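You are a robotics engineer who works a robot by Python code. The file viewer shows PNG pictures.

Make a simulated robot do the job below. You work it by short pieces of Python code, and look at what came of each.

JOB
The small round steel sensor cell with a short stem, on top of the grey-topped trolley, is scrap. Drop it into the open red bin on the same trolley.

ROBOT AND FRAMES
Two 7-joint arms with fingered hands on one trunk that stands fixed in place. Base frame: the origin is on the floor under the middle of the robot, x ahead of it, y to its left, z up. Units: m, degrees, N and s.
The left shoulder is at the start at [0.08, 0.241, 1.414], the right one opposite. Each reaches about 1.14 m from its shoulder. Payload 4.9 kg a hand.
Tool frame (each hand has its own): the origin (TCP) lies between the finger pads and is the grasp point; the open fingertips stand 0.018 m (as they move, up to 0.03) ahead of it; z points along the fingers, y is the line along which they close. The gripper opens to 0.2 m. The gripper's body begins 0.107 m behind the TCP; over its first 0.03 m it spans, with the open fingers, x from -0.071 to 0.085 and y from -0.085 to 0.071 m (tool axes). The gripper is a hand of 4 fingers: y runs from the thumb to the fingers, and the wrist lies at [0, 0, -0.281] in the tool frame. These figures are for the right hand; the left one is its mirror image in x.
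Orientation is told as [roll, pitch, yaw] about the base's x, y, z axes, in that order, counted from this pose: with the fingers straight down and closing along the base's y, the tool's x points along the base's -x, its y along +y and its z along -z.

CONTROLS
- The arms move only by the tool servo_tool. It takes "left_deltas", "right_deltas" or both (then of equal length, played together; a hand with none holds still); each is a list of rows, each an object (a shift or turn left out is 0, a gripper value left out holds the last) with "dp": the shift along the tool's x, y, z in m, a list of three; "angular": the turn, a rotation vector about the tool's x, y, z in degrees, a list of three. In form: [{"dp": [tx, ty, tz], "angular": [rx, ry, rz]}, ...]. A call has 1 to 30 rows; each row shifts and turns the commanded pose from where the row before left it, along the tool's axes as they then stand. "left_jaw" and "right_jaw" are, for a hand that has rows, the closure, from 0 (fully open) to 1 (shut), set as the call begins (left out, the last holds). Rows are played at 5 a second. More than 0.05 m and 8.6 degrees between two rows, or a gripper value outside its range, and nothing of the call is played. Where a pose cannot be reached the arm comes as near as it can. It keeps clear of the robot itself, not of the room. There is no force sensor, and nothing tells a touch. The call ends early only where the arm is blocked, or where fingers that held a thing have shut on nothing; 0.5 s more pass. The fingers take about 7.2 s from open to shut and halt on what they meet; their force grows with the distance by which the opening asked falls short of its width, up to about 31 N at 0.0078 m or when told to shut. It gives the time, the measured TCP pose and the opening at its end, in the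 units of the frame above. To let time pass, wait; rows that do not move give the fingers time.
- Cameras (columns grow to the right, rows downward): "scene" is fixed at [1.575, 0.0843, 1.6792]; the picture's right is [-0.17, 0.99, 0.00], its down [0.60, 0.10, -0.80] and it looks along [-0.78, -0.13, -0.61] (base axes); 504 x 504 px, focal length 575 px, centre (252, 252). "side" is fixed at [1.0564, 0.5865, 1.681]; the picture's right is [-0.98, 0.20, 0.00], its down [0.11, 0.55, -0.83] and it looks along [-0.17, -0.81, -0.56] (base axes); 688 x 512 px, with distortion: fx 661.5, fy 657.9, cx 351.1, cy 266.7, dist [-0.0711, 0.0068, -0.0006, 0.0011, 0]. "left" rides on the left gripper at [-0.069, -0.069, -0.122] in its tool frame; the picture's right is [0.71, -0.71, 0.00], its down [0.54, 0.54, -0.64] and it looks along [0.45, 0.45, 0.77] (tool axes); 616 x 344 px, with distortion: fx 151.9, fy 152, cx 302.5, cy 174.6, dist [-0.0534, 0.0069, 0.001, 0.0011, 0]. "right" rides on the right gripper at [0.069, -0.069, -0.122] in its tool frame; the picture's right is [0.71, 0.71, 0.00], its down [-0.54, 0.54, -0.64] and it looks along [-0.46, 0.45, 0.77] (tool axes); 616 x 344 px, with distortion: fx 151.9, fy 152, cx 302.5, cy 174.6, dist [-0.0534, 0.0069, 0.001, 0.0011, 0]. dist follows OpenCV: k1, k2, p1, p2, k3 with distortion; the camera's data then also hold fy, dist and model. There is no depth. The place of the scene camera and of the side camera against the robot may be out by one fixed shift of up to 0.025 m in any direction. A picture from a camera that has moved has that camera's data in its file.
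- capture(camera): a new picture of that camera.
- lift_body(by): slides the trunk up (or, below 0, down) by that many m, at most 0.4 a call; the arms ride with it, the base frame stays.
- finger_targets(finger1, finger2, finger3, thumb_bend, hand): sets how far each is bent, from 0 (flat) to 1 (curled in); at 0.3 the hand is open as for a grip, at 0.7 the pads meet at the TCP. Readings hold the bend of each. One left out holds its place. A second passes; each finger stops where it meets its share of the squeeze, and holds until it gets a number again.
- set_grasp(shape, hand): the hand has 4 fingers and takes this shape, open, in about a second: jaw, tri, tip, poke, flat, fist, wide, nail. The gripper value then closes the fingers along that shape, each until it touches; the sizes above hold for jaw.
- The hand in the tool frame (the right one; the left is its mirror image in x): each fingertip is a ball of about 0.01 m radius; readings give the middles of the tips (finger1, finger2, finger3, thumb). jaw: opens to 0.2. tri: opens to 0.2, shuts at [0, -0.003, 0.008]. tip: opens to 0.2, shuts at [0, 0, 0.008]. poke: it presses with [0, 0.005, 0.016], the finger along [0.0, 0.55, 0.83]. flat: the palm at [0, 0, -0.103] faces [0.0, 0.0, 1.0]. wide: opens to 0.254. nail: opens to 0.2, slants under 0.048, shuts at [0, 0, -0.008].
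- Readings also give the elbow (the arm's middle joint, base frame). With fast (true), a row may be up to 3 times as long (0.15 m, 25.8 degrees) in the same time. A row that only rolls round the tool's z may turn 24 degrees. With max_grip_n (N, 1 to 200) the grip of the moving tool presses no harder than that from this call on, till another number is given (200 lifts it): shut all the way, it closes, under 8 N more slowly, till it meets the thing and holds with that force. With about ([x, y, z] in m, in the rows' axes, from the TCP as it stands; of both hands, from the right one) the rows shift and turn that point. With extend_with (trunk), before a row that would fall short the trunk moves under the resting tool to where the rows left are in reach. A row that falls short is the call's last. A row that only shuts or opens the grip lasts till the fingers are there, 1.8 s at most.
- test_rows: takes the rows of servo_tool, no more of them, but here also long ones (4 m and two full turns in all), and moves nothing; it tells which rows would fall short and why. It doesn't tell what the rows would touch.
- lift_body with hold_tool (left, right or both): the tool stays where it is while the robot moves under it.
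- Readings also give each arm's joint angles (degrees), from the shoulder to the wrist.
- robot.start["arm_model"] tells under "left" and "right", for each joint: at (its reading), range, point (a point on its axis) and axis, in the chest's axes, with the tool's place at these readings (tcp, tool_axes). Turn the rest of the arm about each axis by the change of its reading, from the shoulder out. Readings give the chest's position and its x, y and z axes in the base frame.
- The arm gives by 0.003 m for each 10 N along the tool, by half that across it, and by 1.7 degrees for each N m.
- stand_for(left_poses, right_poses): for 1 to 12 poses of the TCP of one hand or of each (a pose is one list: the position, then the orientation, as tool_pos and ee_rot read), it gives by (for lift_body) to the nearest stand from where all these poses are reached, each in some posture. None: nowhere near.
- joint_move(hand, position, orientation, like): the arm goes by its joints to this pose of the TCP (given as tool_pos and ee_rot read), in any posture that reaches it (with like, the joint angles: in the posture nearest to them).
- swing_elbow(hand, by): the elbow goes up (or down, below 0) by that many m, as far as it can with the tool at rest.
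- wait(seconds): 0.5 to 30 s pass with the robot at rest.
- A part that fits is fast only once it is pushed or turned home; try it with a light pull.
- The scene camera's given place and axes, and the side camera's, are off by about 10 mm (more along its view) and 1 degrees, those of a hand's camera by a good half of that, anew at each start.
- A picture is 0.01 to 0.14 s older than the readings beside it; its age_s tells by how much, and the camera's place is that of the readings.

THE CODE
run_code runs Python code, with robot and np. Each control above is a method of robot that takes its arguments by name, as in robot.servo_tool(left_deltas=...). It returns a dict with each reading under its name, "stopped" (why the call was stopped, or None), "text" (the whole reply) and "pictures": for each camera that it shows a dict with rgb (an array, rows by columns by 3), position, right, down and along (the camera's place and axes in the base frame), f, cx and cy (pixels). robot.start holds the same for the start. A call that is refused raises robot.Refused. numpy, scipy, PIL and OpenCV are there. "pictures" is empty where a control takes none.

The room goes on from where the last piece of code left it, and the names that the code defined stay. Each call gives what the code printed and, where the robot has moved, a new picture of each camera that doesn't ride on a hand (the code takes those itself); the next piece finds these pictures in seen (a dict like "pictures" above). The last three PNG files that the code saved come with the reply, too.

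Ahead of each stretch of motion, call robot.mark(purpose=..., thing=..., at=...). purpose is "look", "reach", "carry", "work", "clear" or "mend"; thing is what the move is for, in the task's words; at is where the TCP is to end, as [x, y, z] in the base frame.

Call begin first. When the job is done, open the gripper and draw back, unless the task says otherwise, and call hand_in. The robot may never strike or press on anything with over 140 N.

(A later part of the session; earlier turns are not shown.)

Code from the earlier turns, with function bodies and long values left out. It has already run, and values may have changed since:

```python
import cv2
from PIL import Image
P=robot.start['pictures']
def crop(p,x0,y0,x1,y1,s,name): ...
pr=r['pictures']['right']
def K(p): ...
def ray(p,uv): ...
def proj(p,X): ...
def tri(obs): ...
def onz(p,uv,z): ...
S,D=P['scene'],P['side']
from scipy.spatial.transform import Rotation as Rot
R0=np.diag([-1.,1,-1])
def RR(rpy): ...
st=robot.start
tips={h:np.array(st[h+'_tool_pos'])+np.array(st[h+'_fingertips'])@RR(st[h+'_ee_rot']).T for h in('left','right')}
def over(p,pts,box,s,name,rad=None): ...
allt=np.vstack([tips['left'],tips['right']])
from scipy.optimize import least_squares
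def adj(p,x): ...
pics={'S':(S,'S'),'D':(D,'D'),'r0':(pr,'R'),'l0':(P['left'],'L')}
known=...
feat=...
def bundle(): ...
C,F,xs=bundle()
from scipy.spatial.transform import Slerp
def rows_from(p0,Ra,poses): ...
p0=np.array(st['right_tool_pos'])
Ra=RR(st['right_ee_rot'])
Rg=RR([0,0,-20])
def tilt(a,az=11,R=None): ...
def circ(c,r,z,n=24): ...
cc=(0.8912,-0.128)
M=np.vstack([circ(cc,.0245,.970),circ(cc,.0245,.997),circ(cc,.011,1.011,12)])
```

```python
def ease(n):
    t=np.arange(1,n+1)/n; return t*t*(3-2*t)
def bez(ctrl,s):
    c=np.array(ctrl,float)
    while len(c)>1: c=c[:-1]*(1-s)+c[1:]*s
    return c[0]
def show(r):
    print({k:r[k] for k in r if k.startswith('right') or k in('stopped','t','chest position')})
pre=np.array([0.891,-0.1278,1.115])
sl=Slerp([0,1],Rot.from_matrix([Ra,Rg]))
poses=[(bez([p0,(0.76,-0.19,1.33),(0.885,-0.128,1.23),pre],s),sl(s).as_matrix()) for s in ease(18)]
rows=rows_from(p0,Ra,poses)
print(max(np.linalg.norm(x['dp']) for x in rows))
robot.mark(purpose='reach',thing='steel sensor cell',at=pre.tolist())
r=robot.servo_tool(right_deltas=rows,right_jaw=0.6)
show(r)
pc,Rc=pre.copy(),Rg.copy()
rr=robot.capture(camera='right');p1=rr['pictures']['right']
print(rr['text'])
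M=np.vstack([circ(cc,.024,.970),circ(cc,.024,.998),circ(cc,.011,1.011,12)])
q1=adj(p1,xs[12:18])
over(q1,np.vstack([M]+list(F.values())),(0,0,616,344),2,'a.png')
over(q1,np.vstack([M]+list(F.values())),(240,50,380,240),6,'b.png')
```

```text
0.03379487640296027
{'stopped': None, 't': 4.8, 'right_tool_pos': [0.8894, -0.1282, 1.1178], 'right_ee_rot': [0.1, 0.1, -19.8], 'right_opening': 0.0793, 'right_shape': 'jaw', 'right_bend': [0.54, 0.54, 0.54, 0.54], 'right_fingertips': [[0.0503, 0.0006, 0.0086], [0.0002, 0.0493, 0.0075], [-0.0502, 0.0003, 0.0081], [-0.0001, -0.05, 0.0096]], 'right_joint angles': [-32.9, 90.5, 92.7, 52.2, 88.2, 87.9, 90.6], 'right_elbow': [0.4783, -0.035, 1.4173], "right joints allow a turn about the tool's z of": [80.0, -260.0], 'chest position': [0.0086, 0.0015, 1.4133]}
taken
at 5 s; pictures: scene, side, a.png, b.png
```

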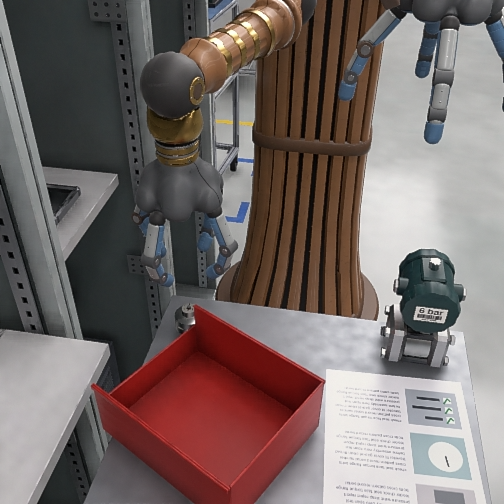

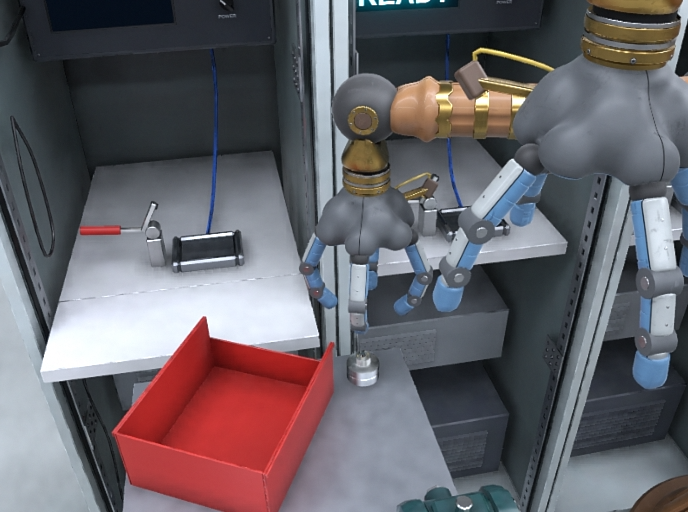

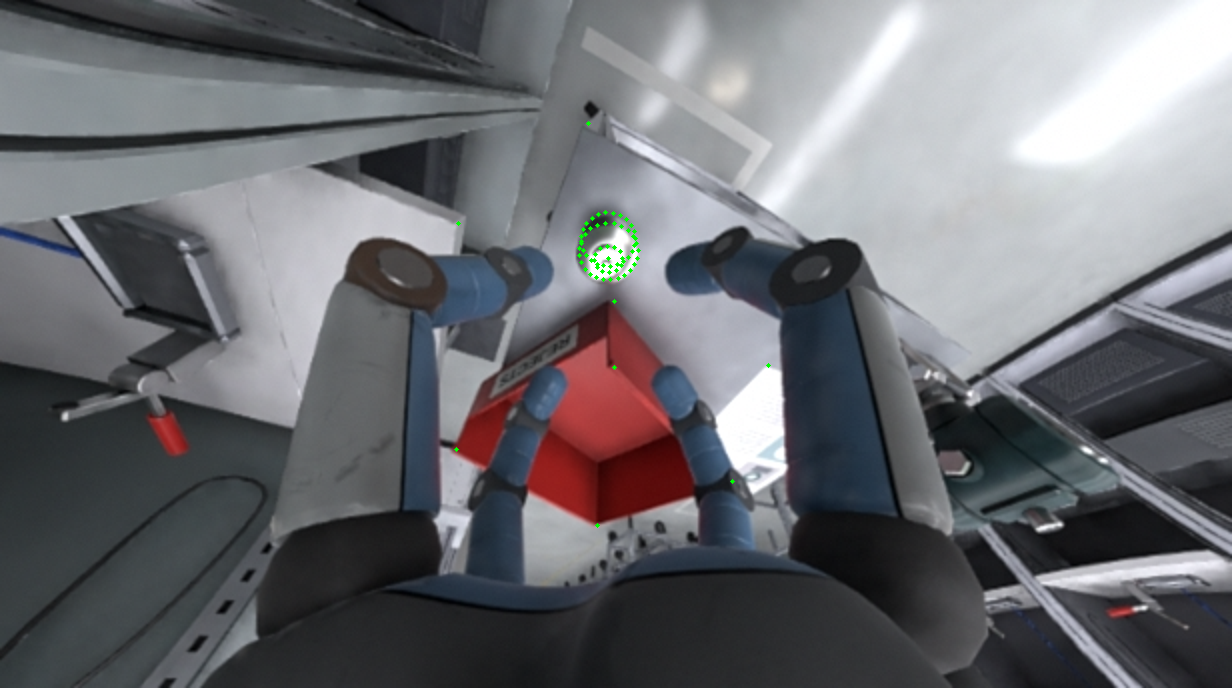

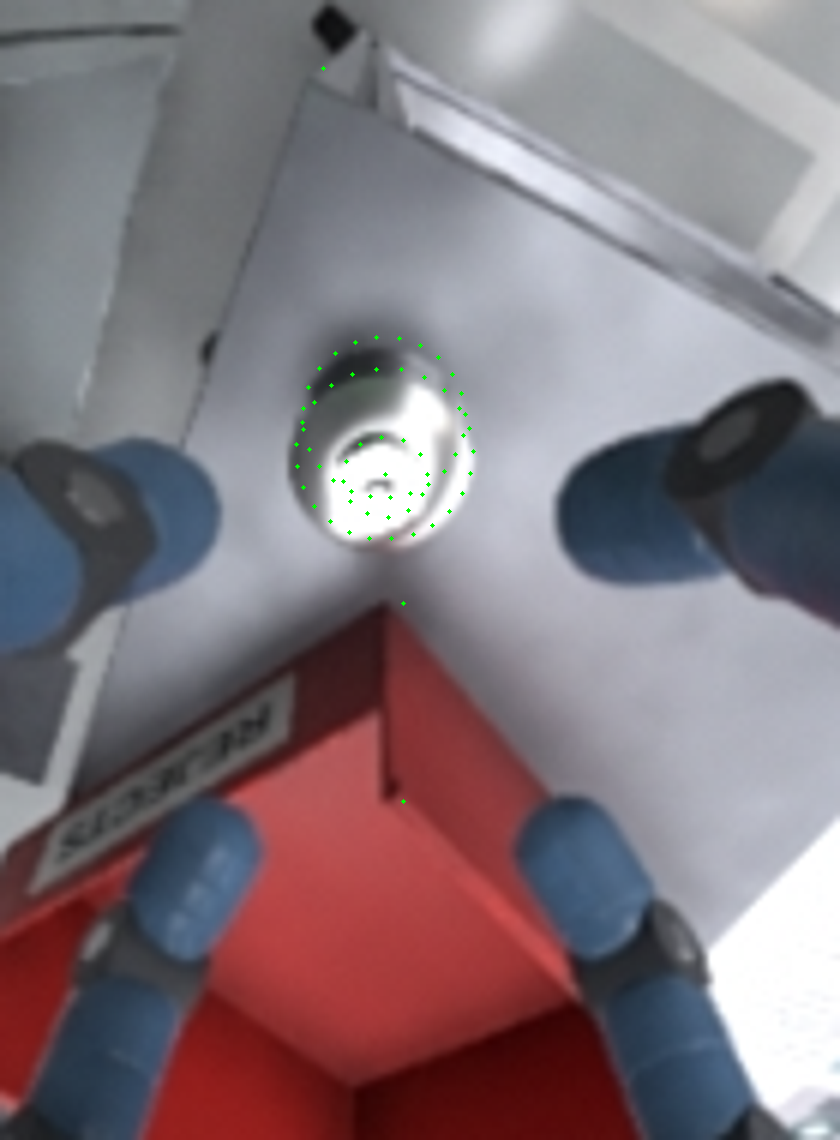

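```python
t1=np.array(r['right_tool_pos'])+np.array(r['right_fingertips'])@RR(r['right_ee_rot']).T
S1=dict(C['S'],rgb=seen['scene']['rgb']);D1=dict(C['D'],rgb=seen['side']['rgb'])
over(S1,t1,(120,190,250,310),8,'a.png',0.01)
over(D1,t1,(290,230,440,350),8,'b.png',0.01)
over(q1,t1,(240,100,380,220),7,'c.png',0.01)
pics['r1']=(p1,'R')
z=lambda u,v:(240+u/6,50+v/6)
feat['stem'].append(('r1',z(378,490)));feat['tc'].append(('r1',z(310,80)));feat['c1'].append(('r1',z(390,798)));feat['c1b'].append(('r1',z(388,603)))
feat['c3'].append(('r1',(298.5,262.5)));feat['c2'].append(('r1',(228,224.5)));feat['sh'].append(('r1',(228,112)))
C2,F2,xs2=bundle()
```

```text
cost 17.232176525384858
[[ 0.0005 -0.0017 -0.0015 -0.0082  0.0057 -0.0094]
 [ 0.0003  0.002  -0.0001 -0.0058 -0.0038  0.0032]
 [-0.0003 -0.0011  0.0016  0.004  -0.0092  0.0058]
 [ 0.0001 -0.0023 -0.0069  0.0072 -0.0003  0.0006]] [-0.0031  0.0063  0.0002]
stem [ 0.8924 -0.1283  1.0109] [0.0013 0.0012 0.0016] [('S', [-0.0, -0.1]), ('D', [0.0, 0.3]), ('r0', [-0.7, 1.5]), ('r1', [-0.1, -0.6])]
tc [ 0.8197 -0.1794  0.9691] [0.0014 0.0014 0.002 ] [('S', [-0.2, -0.2]), ('D', [-0.3, 0.2]), ('r0', [-0.1, 0.0]), ('r1', [0.2, -0.1])]
c1 [ 0.9427 -0.1011  1.0704] [0.0012 0.0011 0.0013] [('S', [-0.3, 0.3]), ('D', [0.3, -0.2]), ('r0', [-0.2, -0.4]), ('r1', [0.4, 0.3])]
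c2 [ 1.117  -0.1964  1.0683] [0.0014 0.0014 0.0015] [('S', [0.0, 0.1]), ('D', [0.1, 0.0]), ('r0', [0.1, 0.2]), ('r1', [-0.2, 0.0])]
c3 [1.232  0.0123 1.0712] [0.0016 0.0014 0.0017] [('S', [-0.2, -0.4]), ('D', [-0.2, 0.6]), ('r0', [-0.3, 0.2]), ('r1', [-0.3, 0.1])]
c4 [1.0537 0.1076 1.0665] [0.0014 0.0012 0.0017] [('S', [0.3, 0.4]), ('D', [0.1, -0.4]), ('r0', [0.3, -0.4])]
c1b [ 0.9434 -0.0999  0.9722] [0.0014 0.0014 0.0019] [('D', [-0.3, -0.2]), ('r0', [-0.1, -0.5]), ('r1', [0.5, -0.1])]
paper [0.9466 0.1122 0.9691] [0.0026 0.0014 0.0032] [('S', [0.2, -0.0]), ('r0', [0.2, -0.3]), ('l0', [0.0, -0.2])]
sh [ 0.9407 -0.2616  0.9483] [0.0014 0.0016 0.002 ] [('S', [-0.3, -0.5]), ('D', [-0.1, 0.4]), ('r0', [-0.1, -0.4]), ('r1', [0.1, 0.2])]
sh2 [ 0.3926 -0.4476  0.9514] [0.0045 0.0046 0.0041] [('S', [-0.0, -0.0]), ('D', [-0.0, 0.0])]
at 5 s; pictures: a.png, b.png, c.png
```

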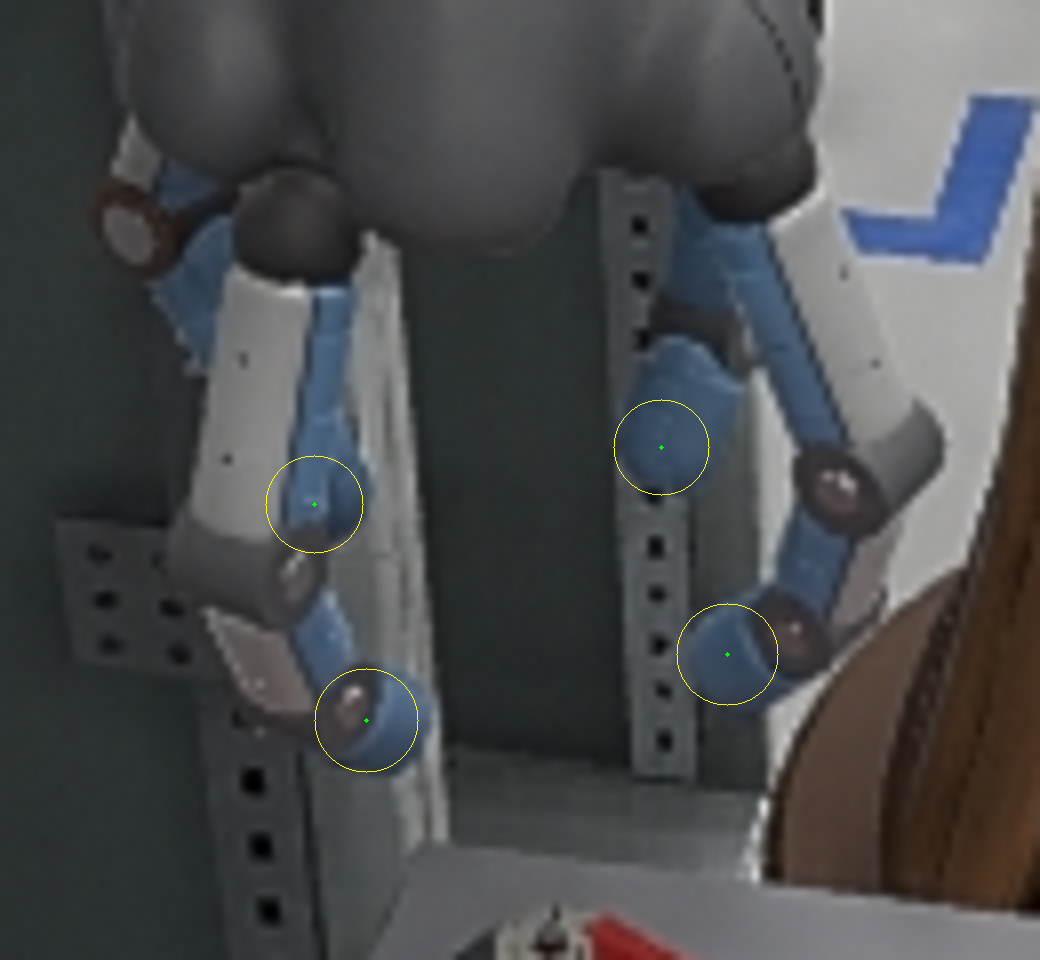

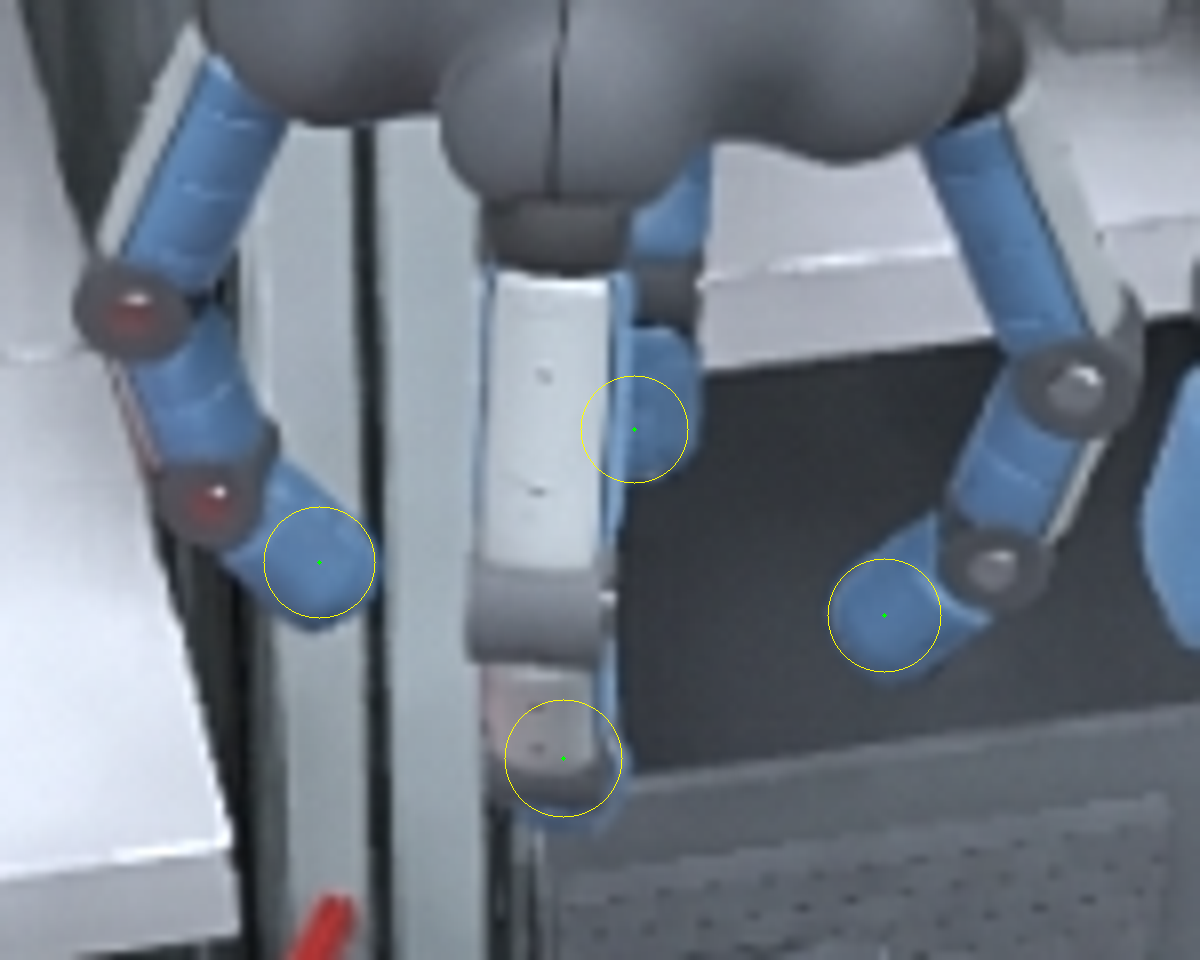

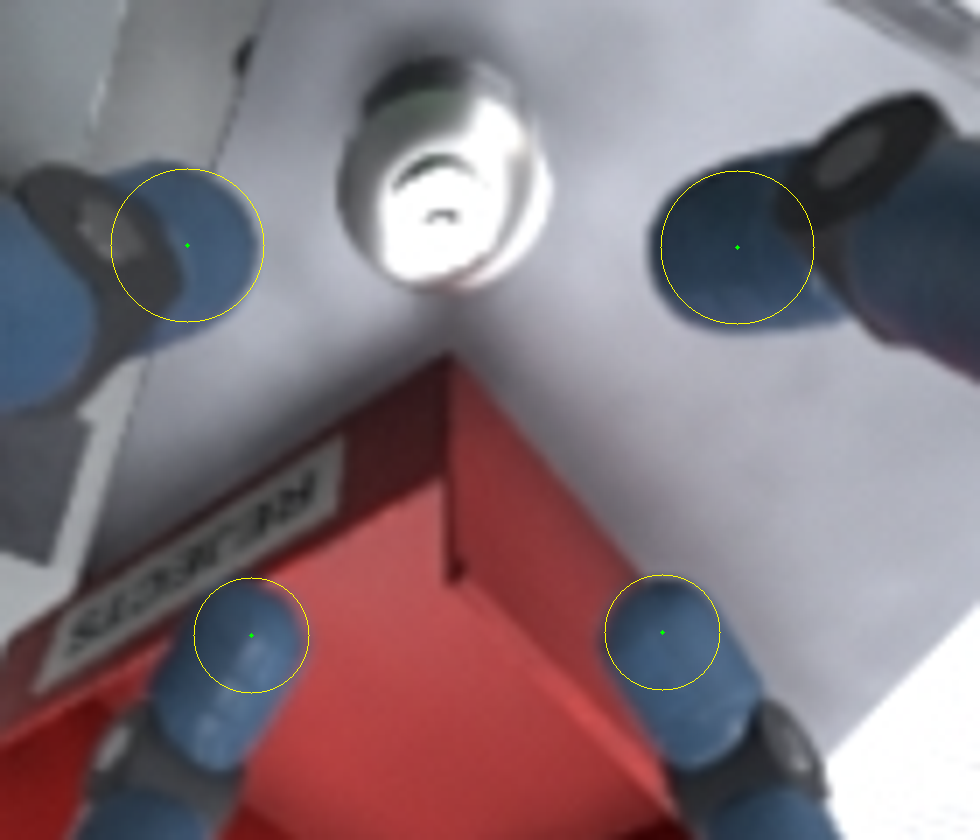

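```python
pc=np.array([0.8899,-0.1281,1.1168])
g=np.array([0.892,-0.1283,0.9945])
poses=[(pc+(g-pc)*s,Rg) for s in ease(9)]
robot.mark(purpose='reach',thing='steel sensor cell',at=g.tolist())
r=robot.servo_tool(right_deltas=rows_from(pc,Rc,poses))
pc=g.copy();show(r)
def look(r,box=(280,260,450,430)):
    h=robot.capture(camera='right')['pictures']['right'];d=robot.capture(camera='side')['pictures']['side'];s=robot.capture(camera='scene')['pictures']['scene']
    crop(h,180,60,440,290,4,'a.png');crop(d,*box,6,'b.png')
    return h,d,s
h,d,s=look(r);crop(s,110,220,270,380,6,'c.png')
```

```text
{'stopped': None, 't': 7.0, 'right_tool_pos': [0.8963, -0.1208, 1.0241], 'right_ee_rot': [4.4, -0.7, -19.5], 'right_opening': 0.0809, 'right_shape': 'jaw', 'right_bend': [0.54, 0.59, 0.54, 0.54], 'right_fingertips': [[0.0503, 0.0006, 0.0086], [0.0024, 0.0435, 0.0015], [-0.0502, 0.0003, 0.0081], [-0.0001, -0.05, 0.0096]], 'right_joint angles': [-30.0, 84.7, 97.3, 48.2, 93.8, 80.3, 90.3], 'right_elbow': [0.4858, -0.0549, 1.3684], "right joints allow a turn about the tool's z of": [70.0, -260.0], 'chest position': [-0.0005, 0.0032, 1.4139]}
at 7 s; pictures: scene, side, a.png, b.png, c.png
```

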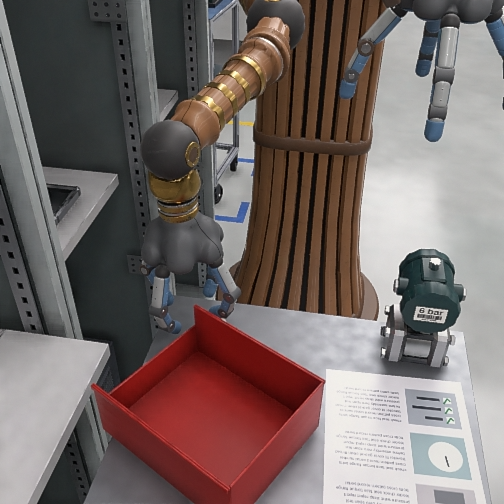

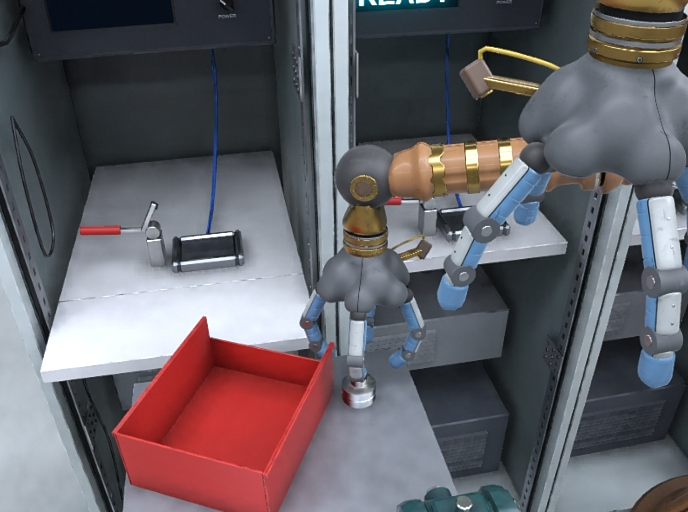

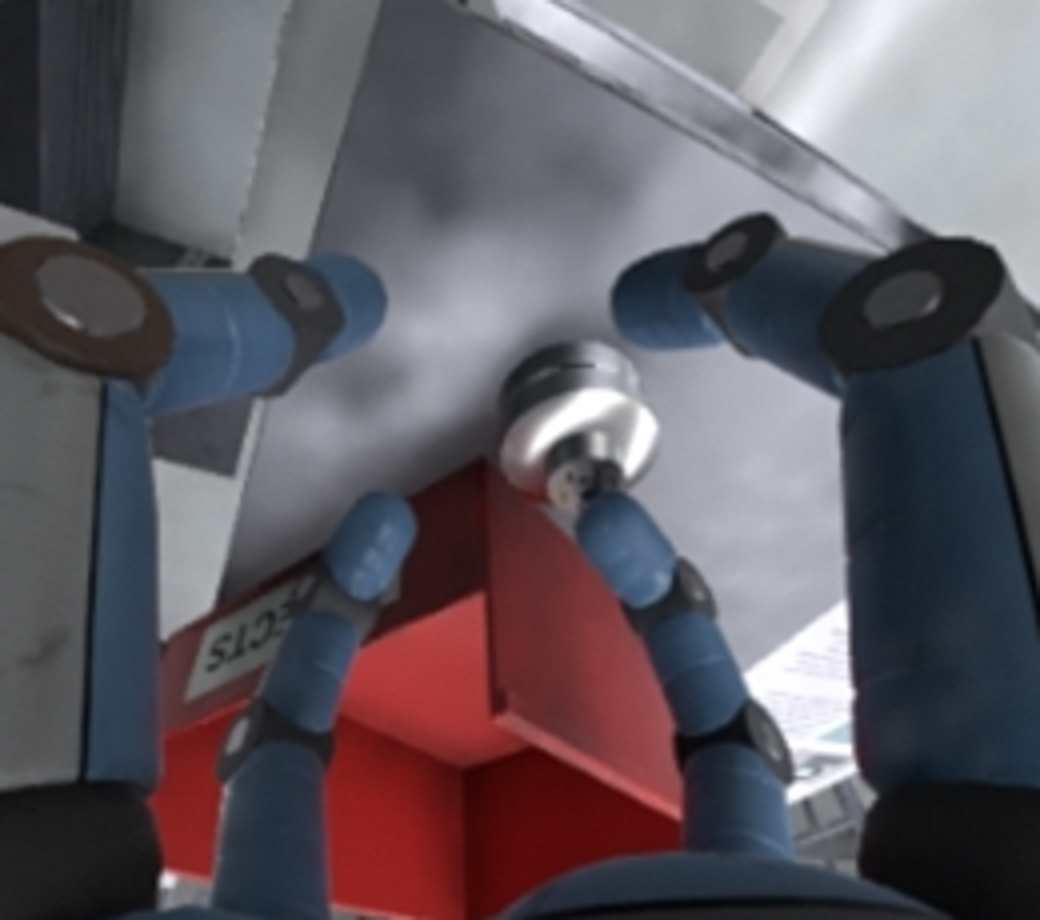

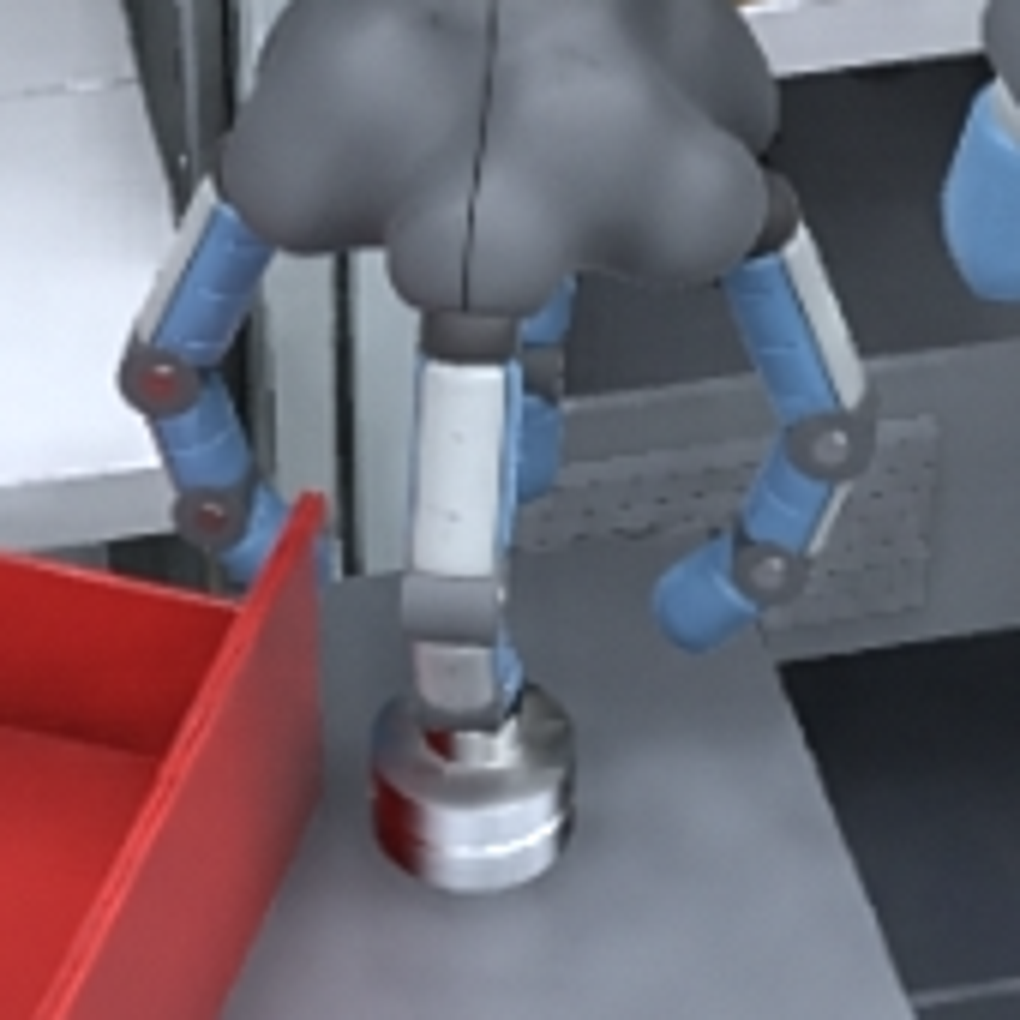

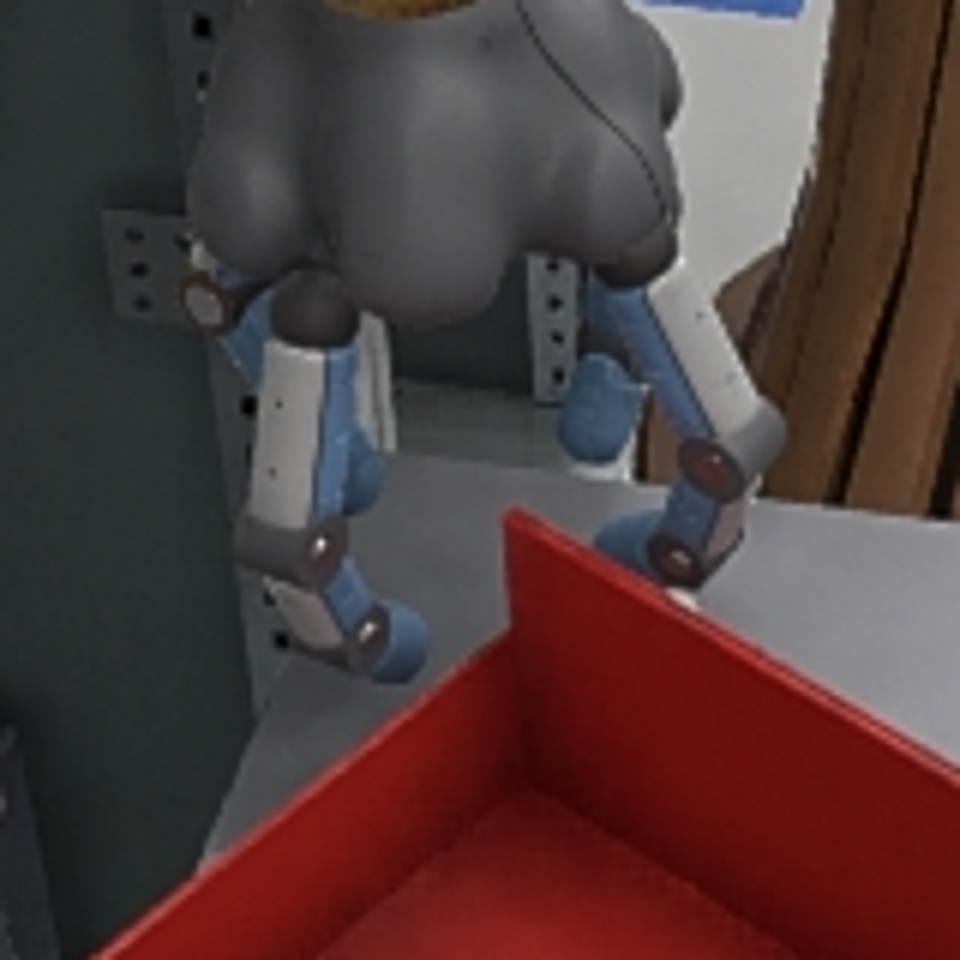

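```python
print(r['text'])
up=pc+np.array([0,0,0.056])
robot.mark(purpose='mend',thing='steel sensor cell',at=up.tolist())
r=robot.servo_tool(right_deltas=rows_from(pc,Rc,[(pc+(up-pc)*s,Rg) for s in (0.2,0.45,0.7,0.9,1.0)]))
pc=up.copy();show(r)
h,d,s=look(r);crop(s,110,220,270,380,6,'c.png')
```

```text
t: 7.0
left_tool_pos: [0.7852, 0.2042, 1.3738]
left_ee_rot: [-0.1, -0.1, -0.1]
left_opening: 0.1999
left_shape: jaw
left_bend: [0.3, 0.3, 0.3, 0.3]
left_fingertips: [[-0.1098, 0.0, 0.0077], [-0.0005, 0.1099, 0.0081], [0.1098, 0.0002, 0.0086], [-0.0001, -0.1096, 0.0077]]
left_joint angles: [32.2, 104.1, -77.3, 71.8, -80.1, 106.2, -47.5]
left_elbow: [0.4661, 0.4344, 1.532]
right_tool_pos: [0.8963, -0.1208, 1.0241]
right_ee_rot: [4.4, -0.7, -19.5]
right_opening: 0.0809
right_shape: jaw
right_bend: [0.54, 0.59, 0.54, 0.54]
right_fingertips: [[0.0503, 0.0006, 0.0086], [0.0024, 0.0435, 0.0015], [-0.0502, 0.0003, 0.0081], [-0.0001, -0.05, 0.0096]]
right_joint angles: [-30.0, 84.7, 97.3, 48.2, 93.8, 80.3, 90.3]
right_elbow: [0.4858, -0.0549, 1.3684]
right joints allow a turn about the tool's z of: [70.0, -260.0]
trunk travel left (down, up): [-0.432, 0.408]
chest position: [-0.0005, 0.0032, 1.4139]
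chest axes: [[1.0, 0.0003, -0.0001], [-0.0003, 1.0, -0.0027], [0.0001, 0.0027, 1.0]]
{'stopped': None, 't': 8.5, 'right_tool_pos': [0.8916, -0.128, 1.0518], 'right_ee_rot': [0.0, 0.0, -19.8], 'right_opening': 0.0795, 'right_shape': 'jaw', 'right_bend': [0.54, 0.53, 0.54, 0.54], 'right_fingertips': [[0.0503, 0.0006, 0.0086], [-0.0007, 0.0512, 0.0096], [-0.0502, 0.0003, 0.0081], [-0.0001, -0.05, 0.0096]], 'right_joint angles': [-31.7, 86.4, 94.9, 49.9, 89.9, 83.6, 91.5], 'right_elbow': [0.4809, -0.0393, 1.3806], "right joints allow a turn about the tool's z of": [70.0, -260.0], 'chest position': [0.0073, 0.0023, 1.4136]}
at 8 s; pictures: scene, side, a.png, b.png, c.png
```

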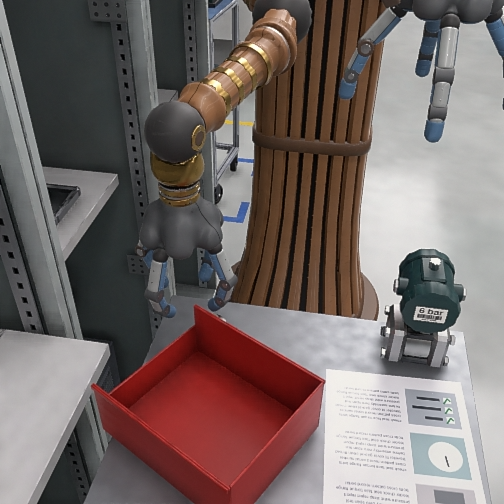

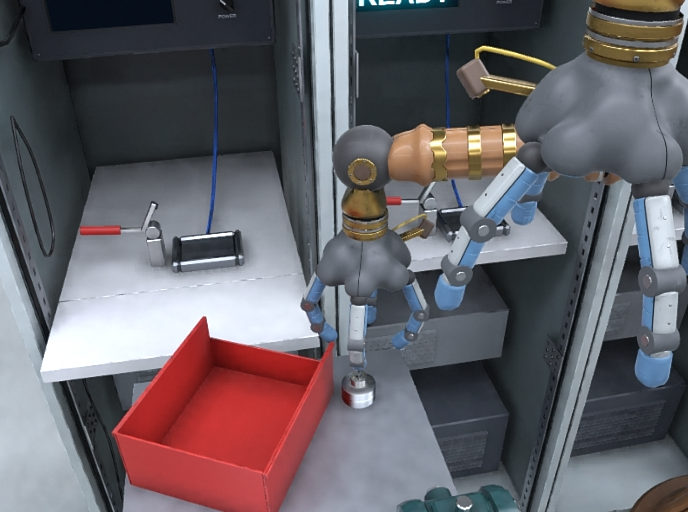

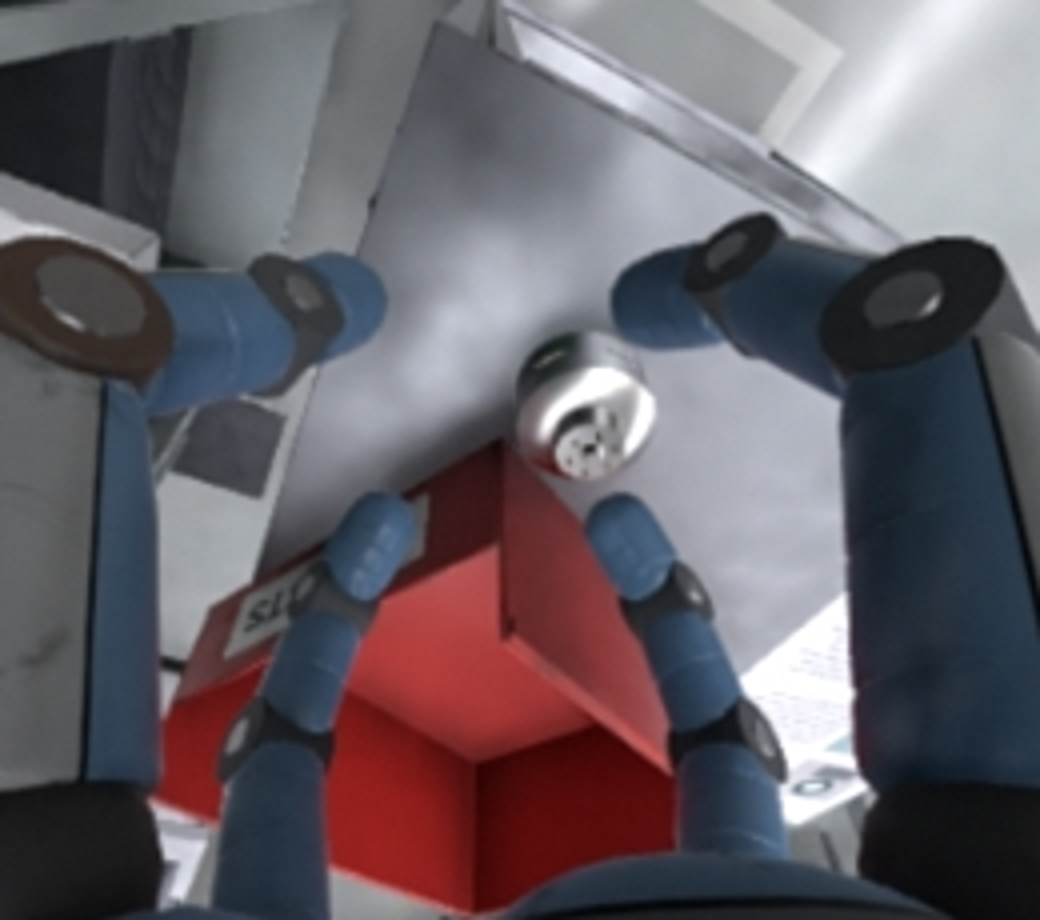

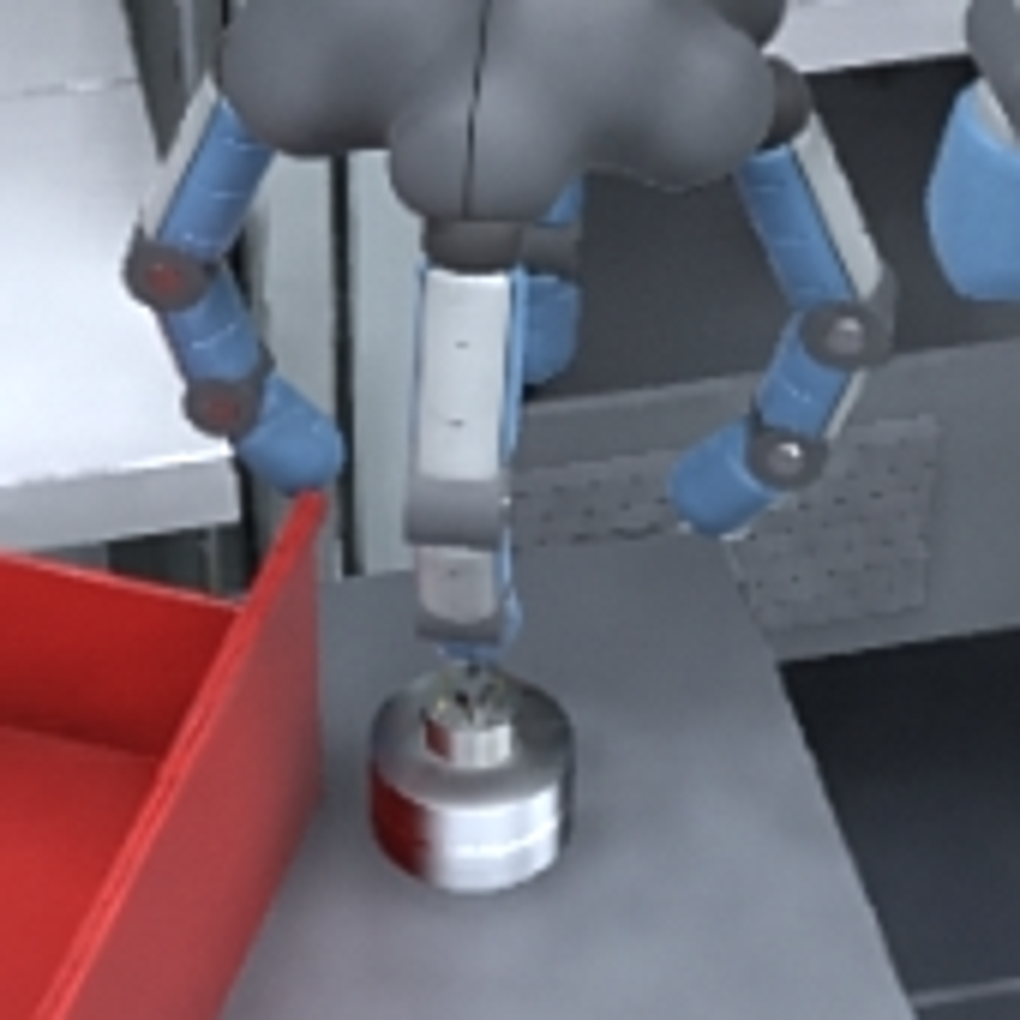

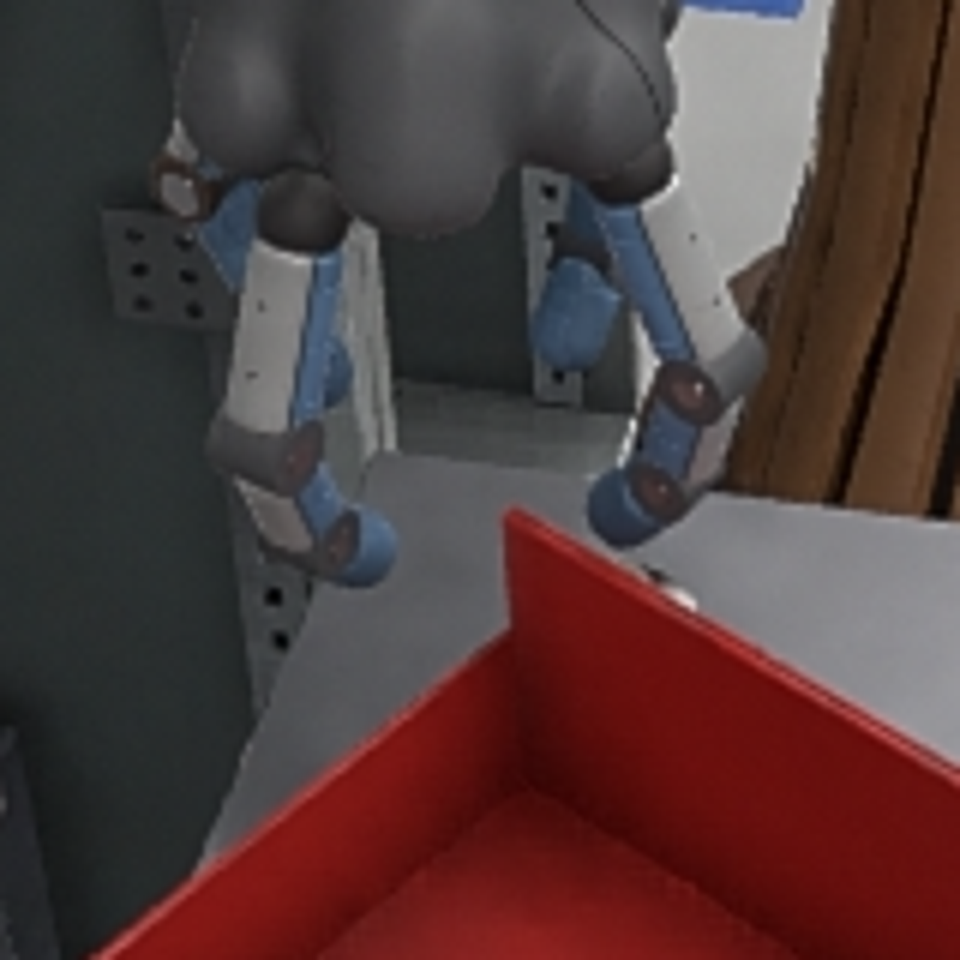

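```python
H=adj(h,xs2[12:18]);Dn=dict(C2['D'],rgb=d['rgb']);Sn=dict(C2['S'],rgb=s['rgb'])
zh=lambda u,v:(180+u/4,60+v/4); zd=lambda u,v:(280+u/6,260+v/6); zs=lambda u,v:(110+u/6,220+v/6)
X,e=tri([(H,zh(587,450)),(Dn,zd(470,706))]);print('stem',X,e,proj(Sn,X),zs(660,605))
print(onz(H,zh(587,450),1.011),onz(Dn,zd(470,706),1.011))
print('c1',tri([(H,zh(508,638)),(Dn,zd(312,495)),(Sn,zs(512,510))]))
cc=X[:2]
M=np.vstack([circ(cc,.024,.970),circ(cc,.024,.998),circ(cc,.011,1.011,12)])
over(Dn,np.vstack([M]+list(F2.values())),(310,330,400,420),10,'a.png')
over(H,np.vstack([M]+list(F2.values())),(270,120,380,230),8,'b.png')
c1,c2,c3,c4=[F2[k] for k in('c1','c2','c3','c4')]
u=(c4-c1)[:2];u/=np.linalg.norm(u);n=np.array([u[1],-u[0]])
print('wall dir',np.degrees(np.arctan2(u[1],u[0])),'cell along',(cc-c1[:2])@u,'normal',(cc-c1[:2])@n)
# finger joints in the tool frame (side picture, plane of the joint discs)
Rn=RR(r['right_ee_rot']);pn=np.array(r['right_tool_pos'])
for nm,uv,yy in [('f1 j2',(846,332),.011),('f1 j3',(787,456),.010),('f1 tip',(712,490),0),('f3 j2',(160,276),.011),('f3 j3',(219,408),.010),('f3 tip',(298,448),0),('f1 knuckle',(762,105),0),('palm bulge',(222,70),0),('palm bulge',(775,100),0.02)]:
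    o,v=ray(Dn,zd(*uv));o=Rn.T@(o-pn);v=Rn.T@v;print(nm,(o+v*(yy-o[1])/v[1]).round(4))
```

```text
stem [ 0.9096 -0.0856  1.0098] [array([ 0.6, -0.5]), array([-0.7, -0.3])] [[210.68090157 319.37630594]] (220.0, 320.8333333333333)
[ 0.9098 -0.0866  1.011 ] [ 0.909  -0.0836  1.011 ]
c1 (array([ 0.9428, -0.101 ,  1.0695]), [array([0.7, 0.2]), array([ 0.2, -0.1]), array([-0.5,  0.3])])
wall dir 62.003178193130346 cell along -0.0017995106973414138 normal -0.036502356225079045
f1 j2 [ 0.0811  0.011  -0.0545]
f1 j3 [ 0.0692  0.01   -0.0147]
f1 tip [0.0513 0.     0.0068]
f3 j2 [-0.0804  0.011  -0.0535]
f3 j3 [-0.0678  0.01   -0.0136]
f3 tip [-0.0506  0.      0.0055]
f1 knuckle [ 0.0584  0.     -0.1092]
palm bulge [-0.0657  0.     -0.1069]
palm bulge [ 0.0621  0.02   -0.1249]
at 8 s; pictures: a.png, b.png
```

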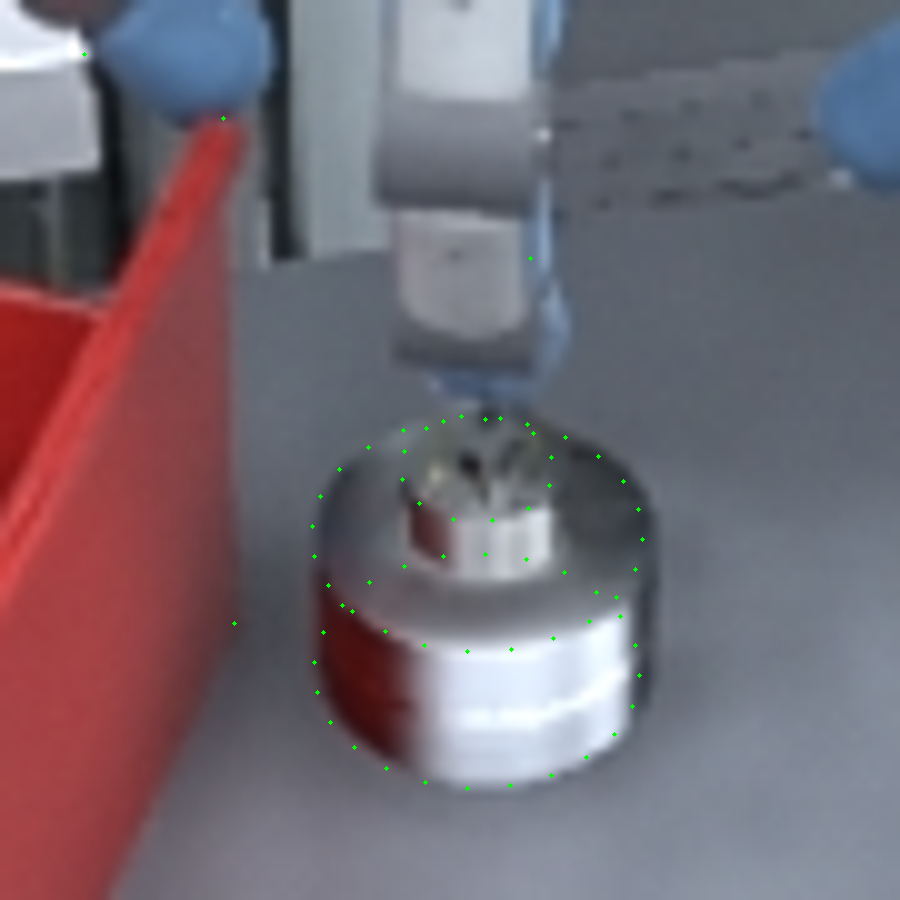

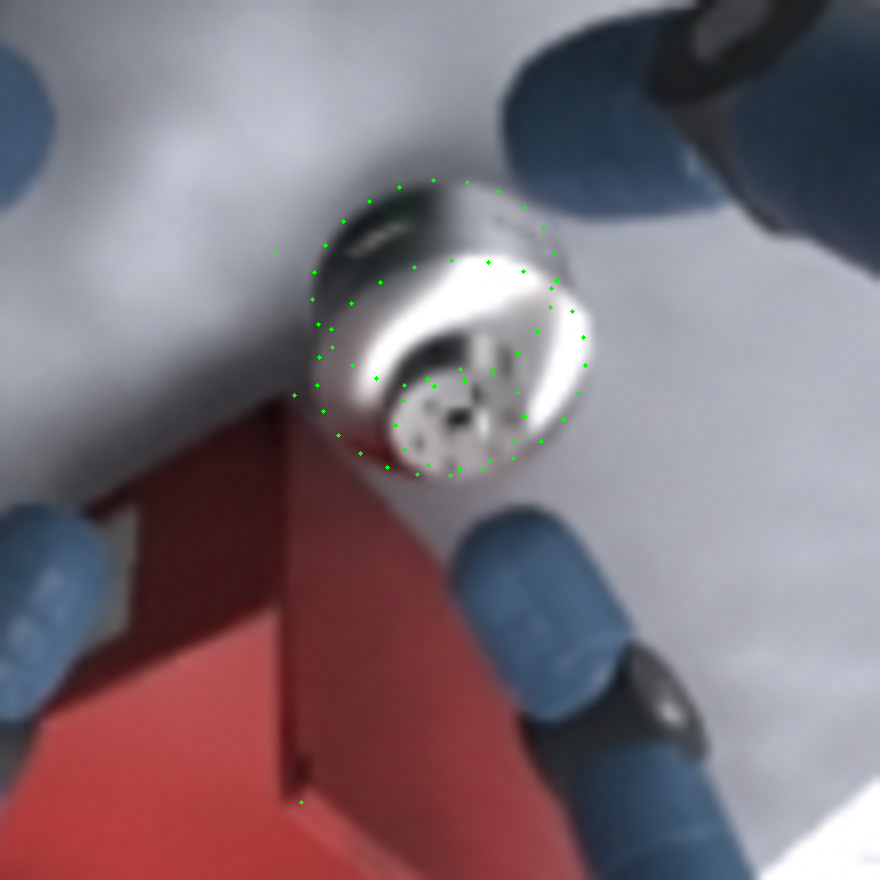

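```python
z8=lambda u,v:(270+u/8,120+v/8); z10=lambda u,v:(310+u/10,330+v/10)
for nm,p,uv in [('corner',H,z8(283,400)),('side base',H,z8(430,545)),('front base',H,z8(100,500)),('corner',Dn,z10(237,625)),('side base',Dn,z10(108,890))]:
    x=onz(p,uv,0.970);print(nm,x,((x-c1)[:2]@u).round(4),((x-c1)[:2]@n).round(4))
print('front wall top',tri([(H,z8(277,607)),(Dn,zd(240,604)),(Sn,zs(510,630))]))
cc=np.array([0.9094,-0.0852])
O=c1[:2]-0.0015*n-0.001*u
boxes=[((0,0,.97),(.24,.003,1.071)),((0,0,.97),(.003,.202,1.034)),((0,.199,.97),(.24,.202,1.071)),((.237,0,.97),(.24,.202,1.071)),((0,0,.97),(.24,.202,.974))]
def dbin(X):
    Y=np.stack([(X[:,:2]-O)@u,(X[:,:2]-O)@n,X[:,2]],1)
    return np.min([np.linalg.norm(np.maximum(np.maximum(np.array(a)-Y,Y-np.array(b)),0),axis=1) for a,b in boxes],0)
def dcell(X):
    rr=np.linalg.norm(X[:,:2]-cc,axis=1)
    return np.minimum(np.hypot(np.maximum(rr-.0245,0),np.maximum(X[:,2]-.999,0)),np.hypot(np.maximum(rr-.011,0),np.maximum(X[:,2]-1.02,0)))
def hand(op):
    e=op/2-0.04
    J=np.array([(.055,-.109),(.081+.35*e,-.054),(.069+.8*e,-.013),(.05+e,.008)])
    L=np.vstack([np.linspace(J[i],J[i+1],10) for i in range(3)])
    parts={nm:(np.c_[L[:,0]*dx,L[:,0]*dy,L[:,1]],.0112) for nm,(dx,dy) in dict(f1=(1,0),f2=(0,1),f3=(-1,0),th=(0,-1)).items()}
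    parts['palm']=(np.vstack([circ((0,0),rad,-.125) for rad in(0,.025,.05)]),.023)
    parts['cam']=(np.linspace((.03,-.03,-.15),(.075,-.075,-.13),5),.022)
    return parts
def clear(p,R,op,f=dbin): return {k:round(float(f(p+X@R.T).min()-rad),4) for k,(X,rad) in hand(op).items()}
for phi,a,b in[(8,.012,0),(10,.012,.001),(12,.010,.002),(12,.012,.002),(14,.010,.004)]:
    yaw=-28-phi;B=np.array([np.cos(np.radians(yaw+90)),np.sin(np.radians(yaw+90))]);A=np.array([B[1],-B[0]])
    g=np.r_[cc-a*B-b*A,.9945];print(phi,a,b,g.round(4),clear(g,RR([0,0,yaw]),.088),clear(g,RR([0,0,yaw]),.048)['f3'],clear(g,RR([0,0,yaw]),.088,dcell))
```

```text
corner [ 0.947  -0.1007  0.97  ] 0.0024 0.0036
side base [ 0.9717 -0.051   0.97  ] 0.0579 0.0021
front base [ 0.9905 -0.1261  0.97  ] 0.0004 0.0539
corner [ 0.9426 -0.1015  0.97  ] -0.0003 0.0001
side base [ 0.97   -0.0532  0.97  ] 0.0552 0.0016
front wall top (array([ 0.9531, -0.1027,  1.0319]), [array([-1.9,  4.1]), array([5.5, 1.7]), array([-1.6,  2.1])])
8 0.012 0 [ 0.9023 -0.0949  0.9945] {'f1': 0.0794, 'f2': 0.0144, 'f3': 0.0087, 'th': 0.0683, 'palm': 0.0255, 'cam': 0.087} 0.0063 {'f1': 0.0196, 'f2': 0.0063, 'f3': 0.0196, 'th': 0.0303, 'palm': 0.0765, 'cam': 0.109}
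10 0.012 0.001 [ 0.9012 -0.094   0.9945] {'f1': 0.0805, 'f2': 0.0129, 'f3': 0.0104, 'th': 0.0698, 'palm': 0.0255, 'cam': 0.088} 0.0075 {'f1': 0.0206, 'f2': 0.0063, 'f3': 0.0186, 'th': 0.0303, 'palm': 0.0765, 'cam': 0.1091}
12 0.01 0.002 [ 0.9014 -0.0916  0.9945] {'f1': 0.081, 'f2': 0.0111, 'f3': 0.0099, 'th': 0.0694, 'palm': 0.0255, 'cam': 0.0881} 0.0067 {'f1': 0.0212, 'f2': 0.0083, 'f3': 0.0173, 'th': 0.0283, 'palm': 0.0765, 'cam': 0.1088}
12 0.012 0.002 [ 0.9002 -0.0931  0.9945] {'f1': 0.0814, 'f2': 0.0115, 'f3': 0.0119, 'th': 0.0712, 'palm': 0.0255, 'cam': 0.089} 0.0087 {'f1': 0.0216, 'f2': 0.0063, 'f3': 0.0177, 'th': 0.0303, 'palm': 0.0765, 'cam': 0.1093}
14 0.01 0.004 [ 0.8997 -0.09    0.9945] {'f1': 0.0829, 'f2': 0.0105, 'f3': 0.0111, 'th': 0.0713, 'palm': 0.0255, 'cam': 0.0896} 0.0079 {'f1': 0.0232, 'f2': 0.0085, 'f3': 0.0153, 'th': 0.0284, 'palm': 0.0765, 'cam': 0.1092}
at 8 s; pictures: none, as the robot has not moved
```

```python
yaw=-39;B=np.array([np.cos(np.radians(yaw+90)),np.sin(np.radians(yaw+90))]);A=np.array([B[1],-B[0]])
g=np.r_[cc-.009*B-.0005*A,.9945];Rg2=RR([0,0,yaw])
pc=np.array([0.8918,-0.1282,1.0510])
ab=np.r_[g[:2],1.042]
poses=[(bez([pc,np.r_[g[:2],1.052],ab],s),RR([0,0,-20+(yaw+20)*s])) for s in ease(6)]
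for q,Q in poses: print(q.round(4),min(clear(q,Q,.086).values()),min(clear(q,Q,.086,dcell).values()))
assert min(min(min(clear(q,Q,.086).values()),min(clear(q,Q,.086,dcell).values())) for q,Q in poses)>0.006
robot.mark(purpose='mend',thing='steel sensor cell',at=ab.tolist())
r=robot.servo_tool(right_deltas=rows_from(pc,Rc,poses),right_jaw=0.57)
pc,Rc=ab.copy(),Rg2.copy();show(r)
h,d,s=look(r)
H=adj(h,xs2[12:18]);Dn=dict(C2['D'],rgb=d['rgb'])
M=np.vstack([circ(cc,.024,.970),circ(cc,.024,.998),circ(cc,.011,1.011,12)])
tg=g+np.array(r['right_fingertips'])@Rg2.T
over(H,np.vstack([M,tg]+list(F2.values())),(230,100,390,260),6,'c.png')
```

```text
[ 0.8934 -0.123   1.0511] 0.0253 0.0119
[ 0.897  -0.1118  1.0508] 0.0172 0.0149
[ 0.9005 -0.101   1.0492] 0.0101 0.0208
[ 0.9026 -0.0943  1.0464] 0.0068 0.0245
[ 0.9033 -0.0921  1.0434] 0.0072 0.0251
[ 0.9033 -0.0919  1.042 ] 0.0082 0.0246
{'stopped': None, 't': 10.0, 'right_tool_pos': [0.9023, -0.0909, 1.043], 'right_ee_rot': [-0.2, -0.1, -39.0], 'right_opening': 0.0847, 'right_shape': 'jaw', 'right_bend': [0.53, 0.53, 0.53, 0.53], 'right_fingertips': [[0.0526, -0.0001, 0.0081], [0.0002, 0.0516, 0.0093], [-0.0534, 0.0006, 0.008], [-0.0006, -0.0527, 0.0098]], 'right_joint angles': [-30.3, 85.5, 94.8, 41.6, 89.5, 83.1, 117.5], 'right_elbow': [0.487, -0.0529, 1.3758], "right joints allow a turn about the tool's z of": [50.0, -290.0], 'chest position': [0.0085, 0.0022, 1.4142]}
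at 10 s; pictures: scene, side, a.png, b.png, c.png
```

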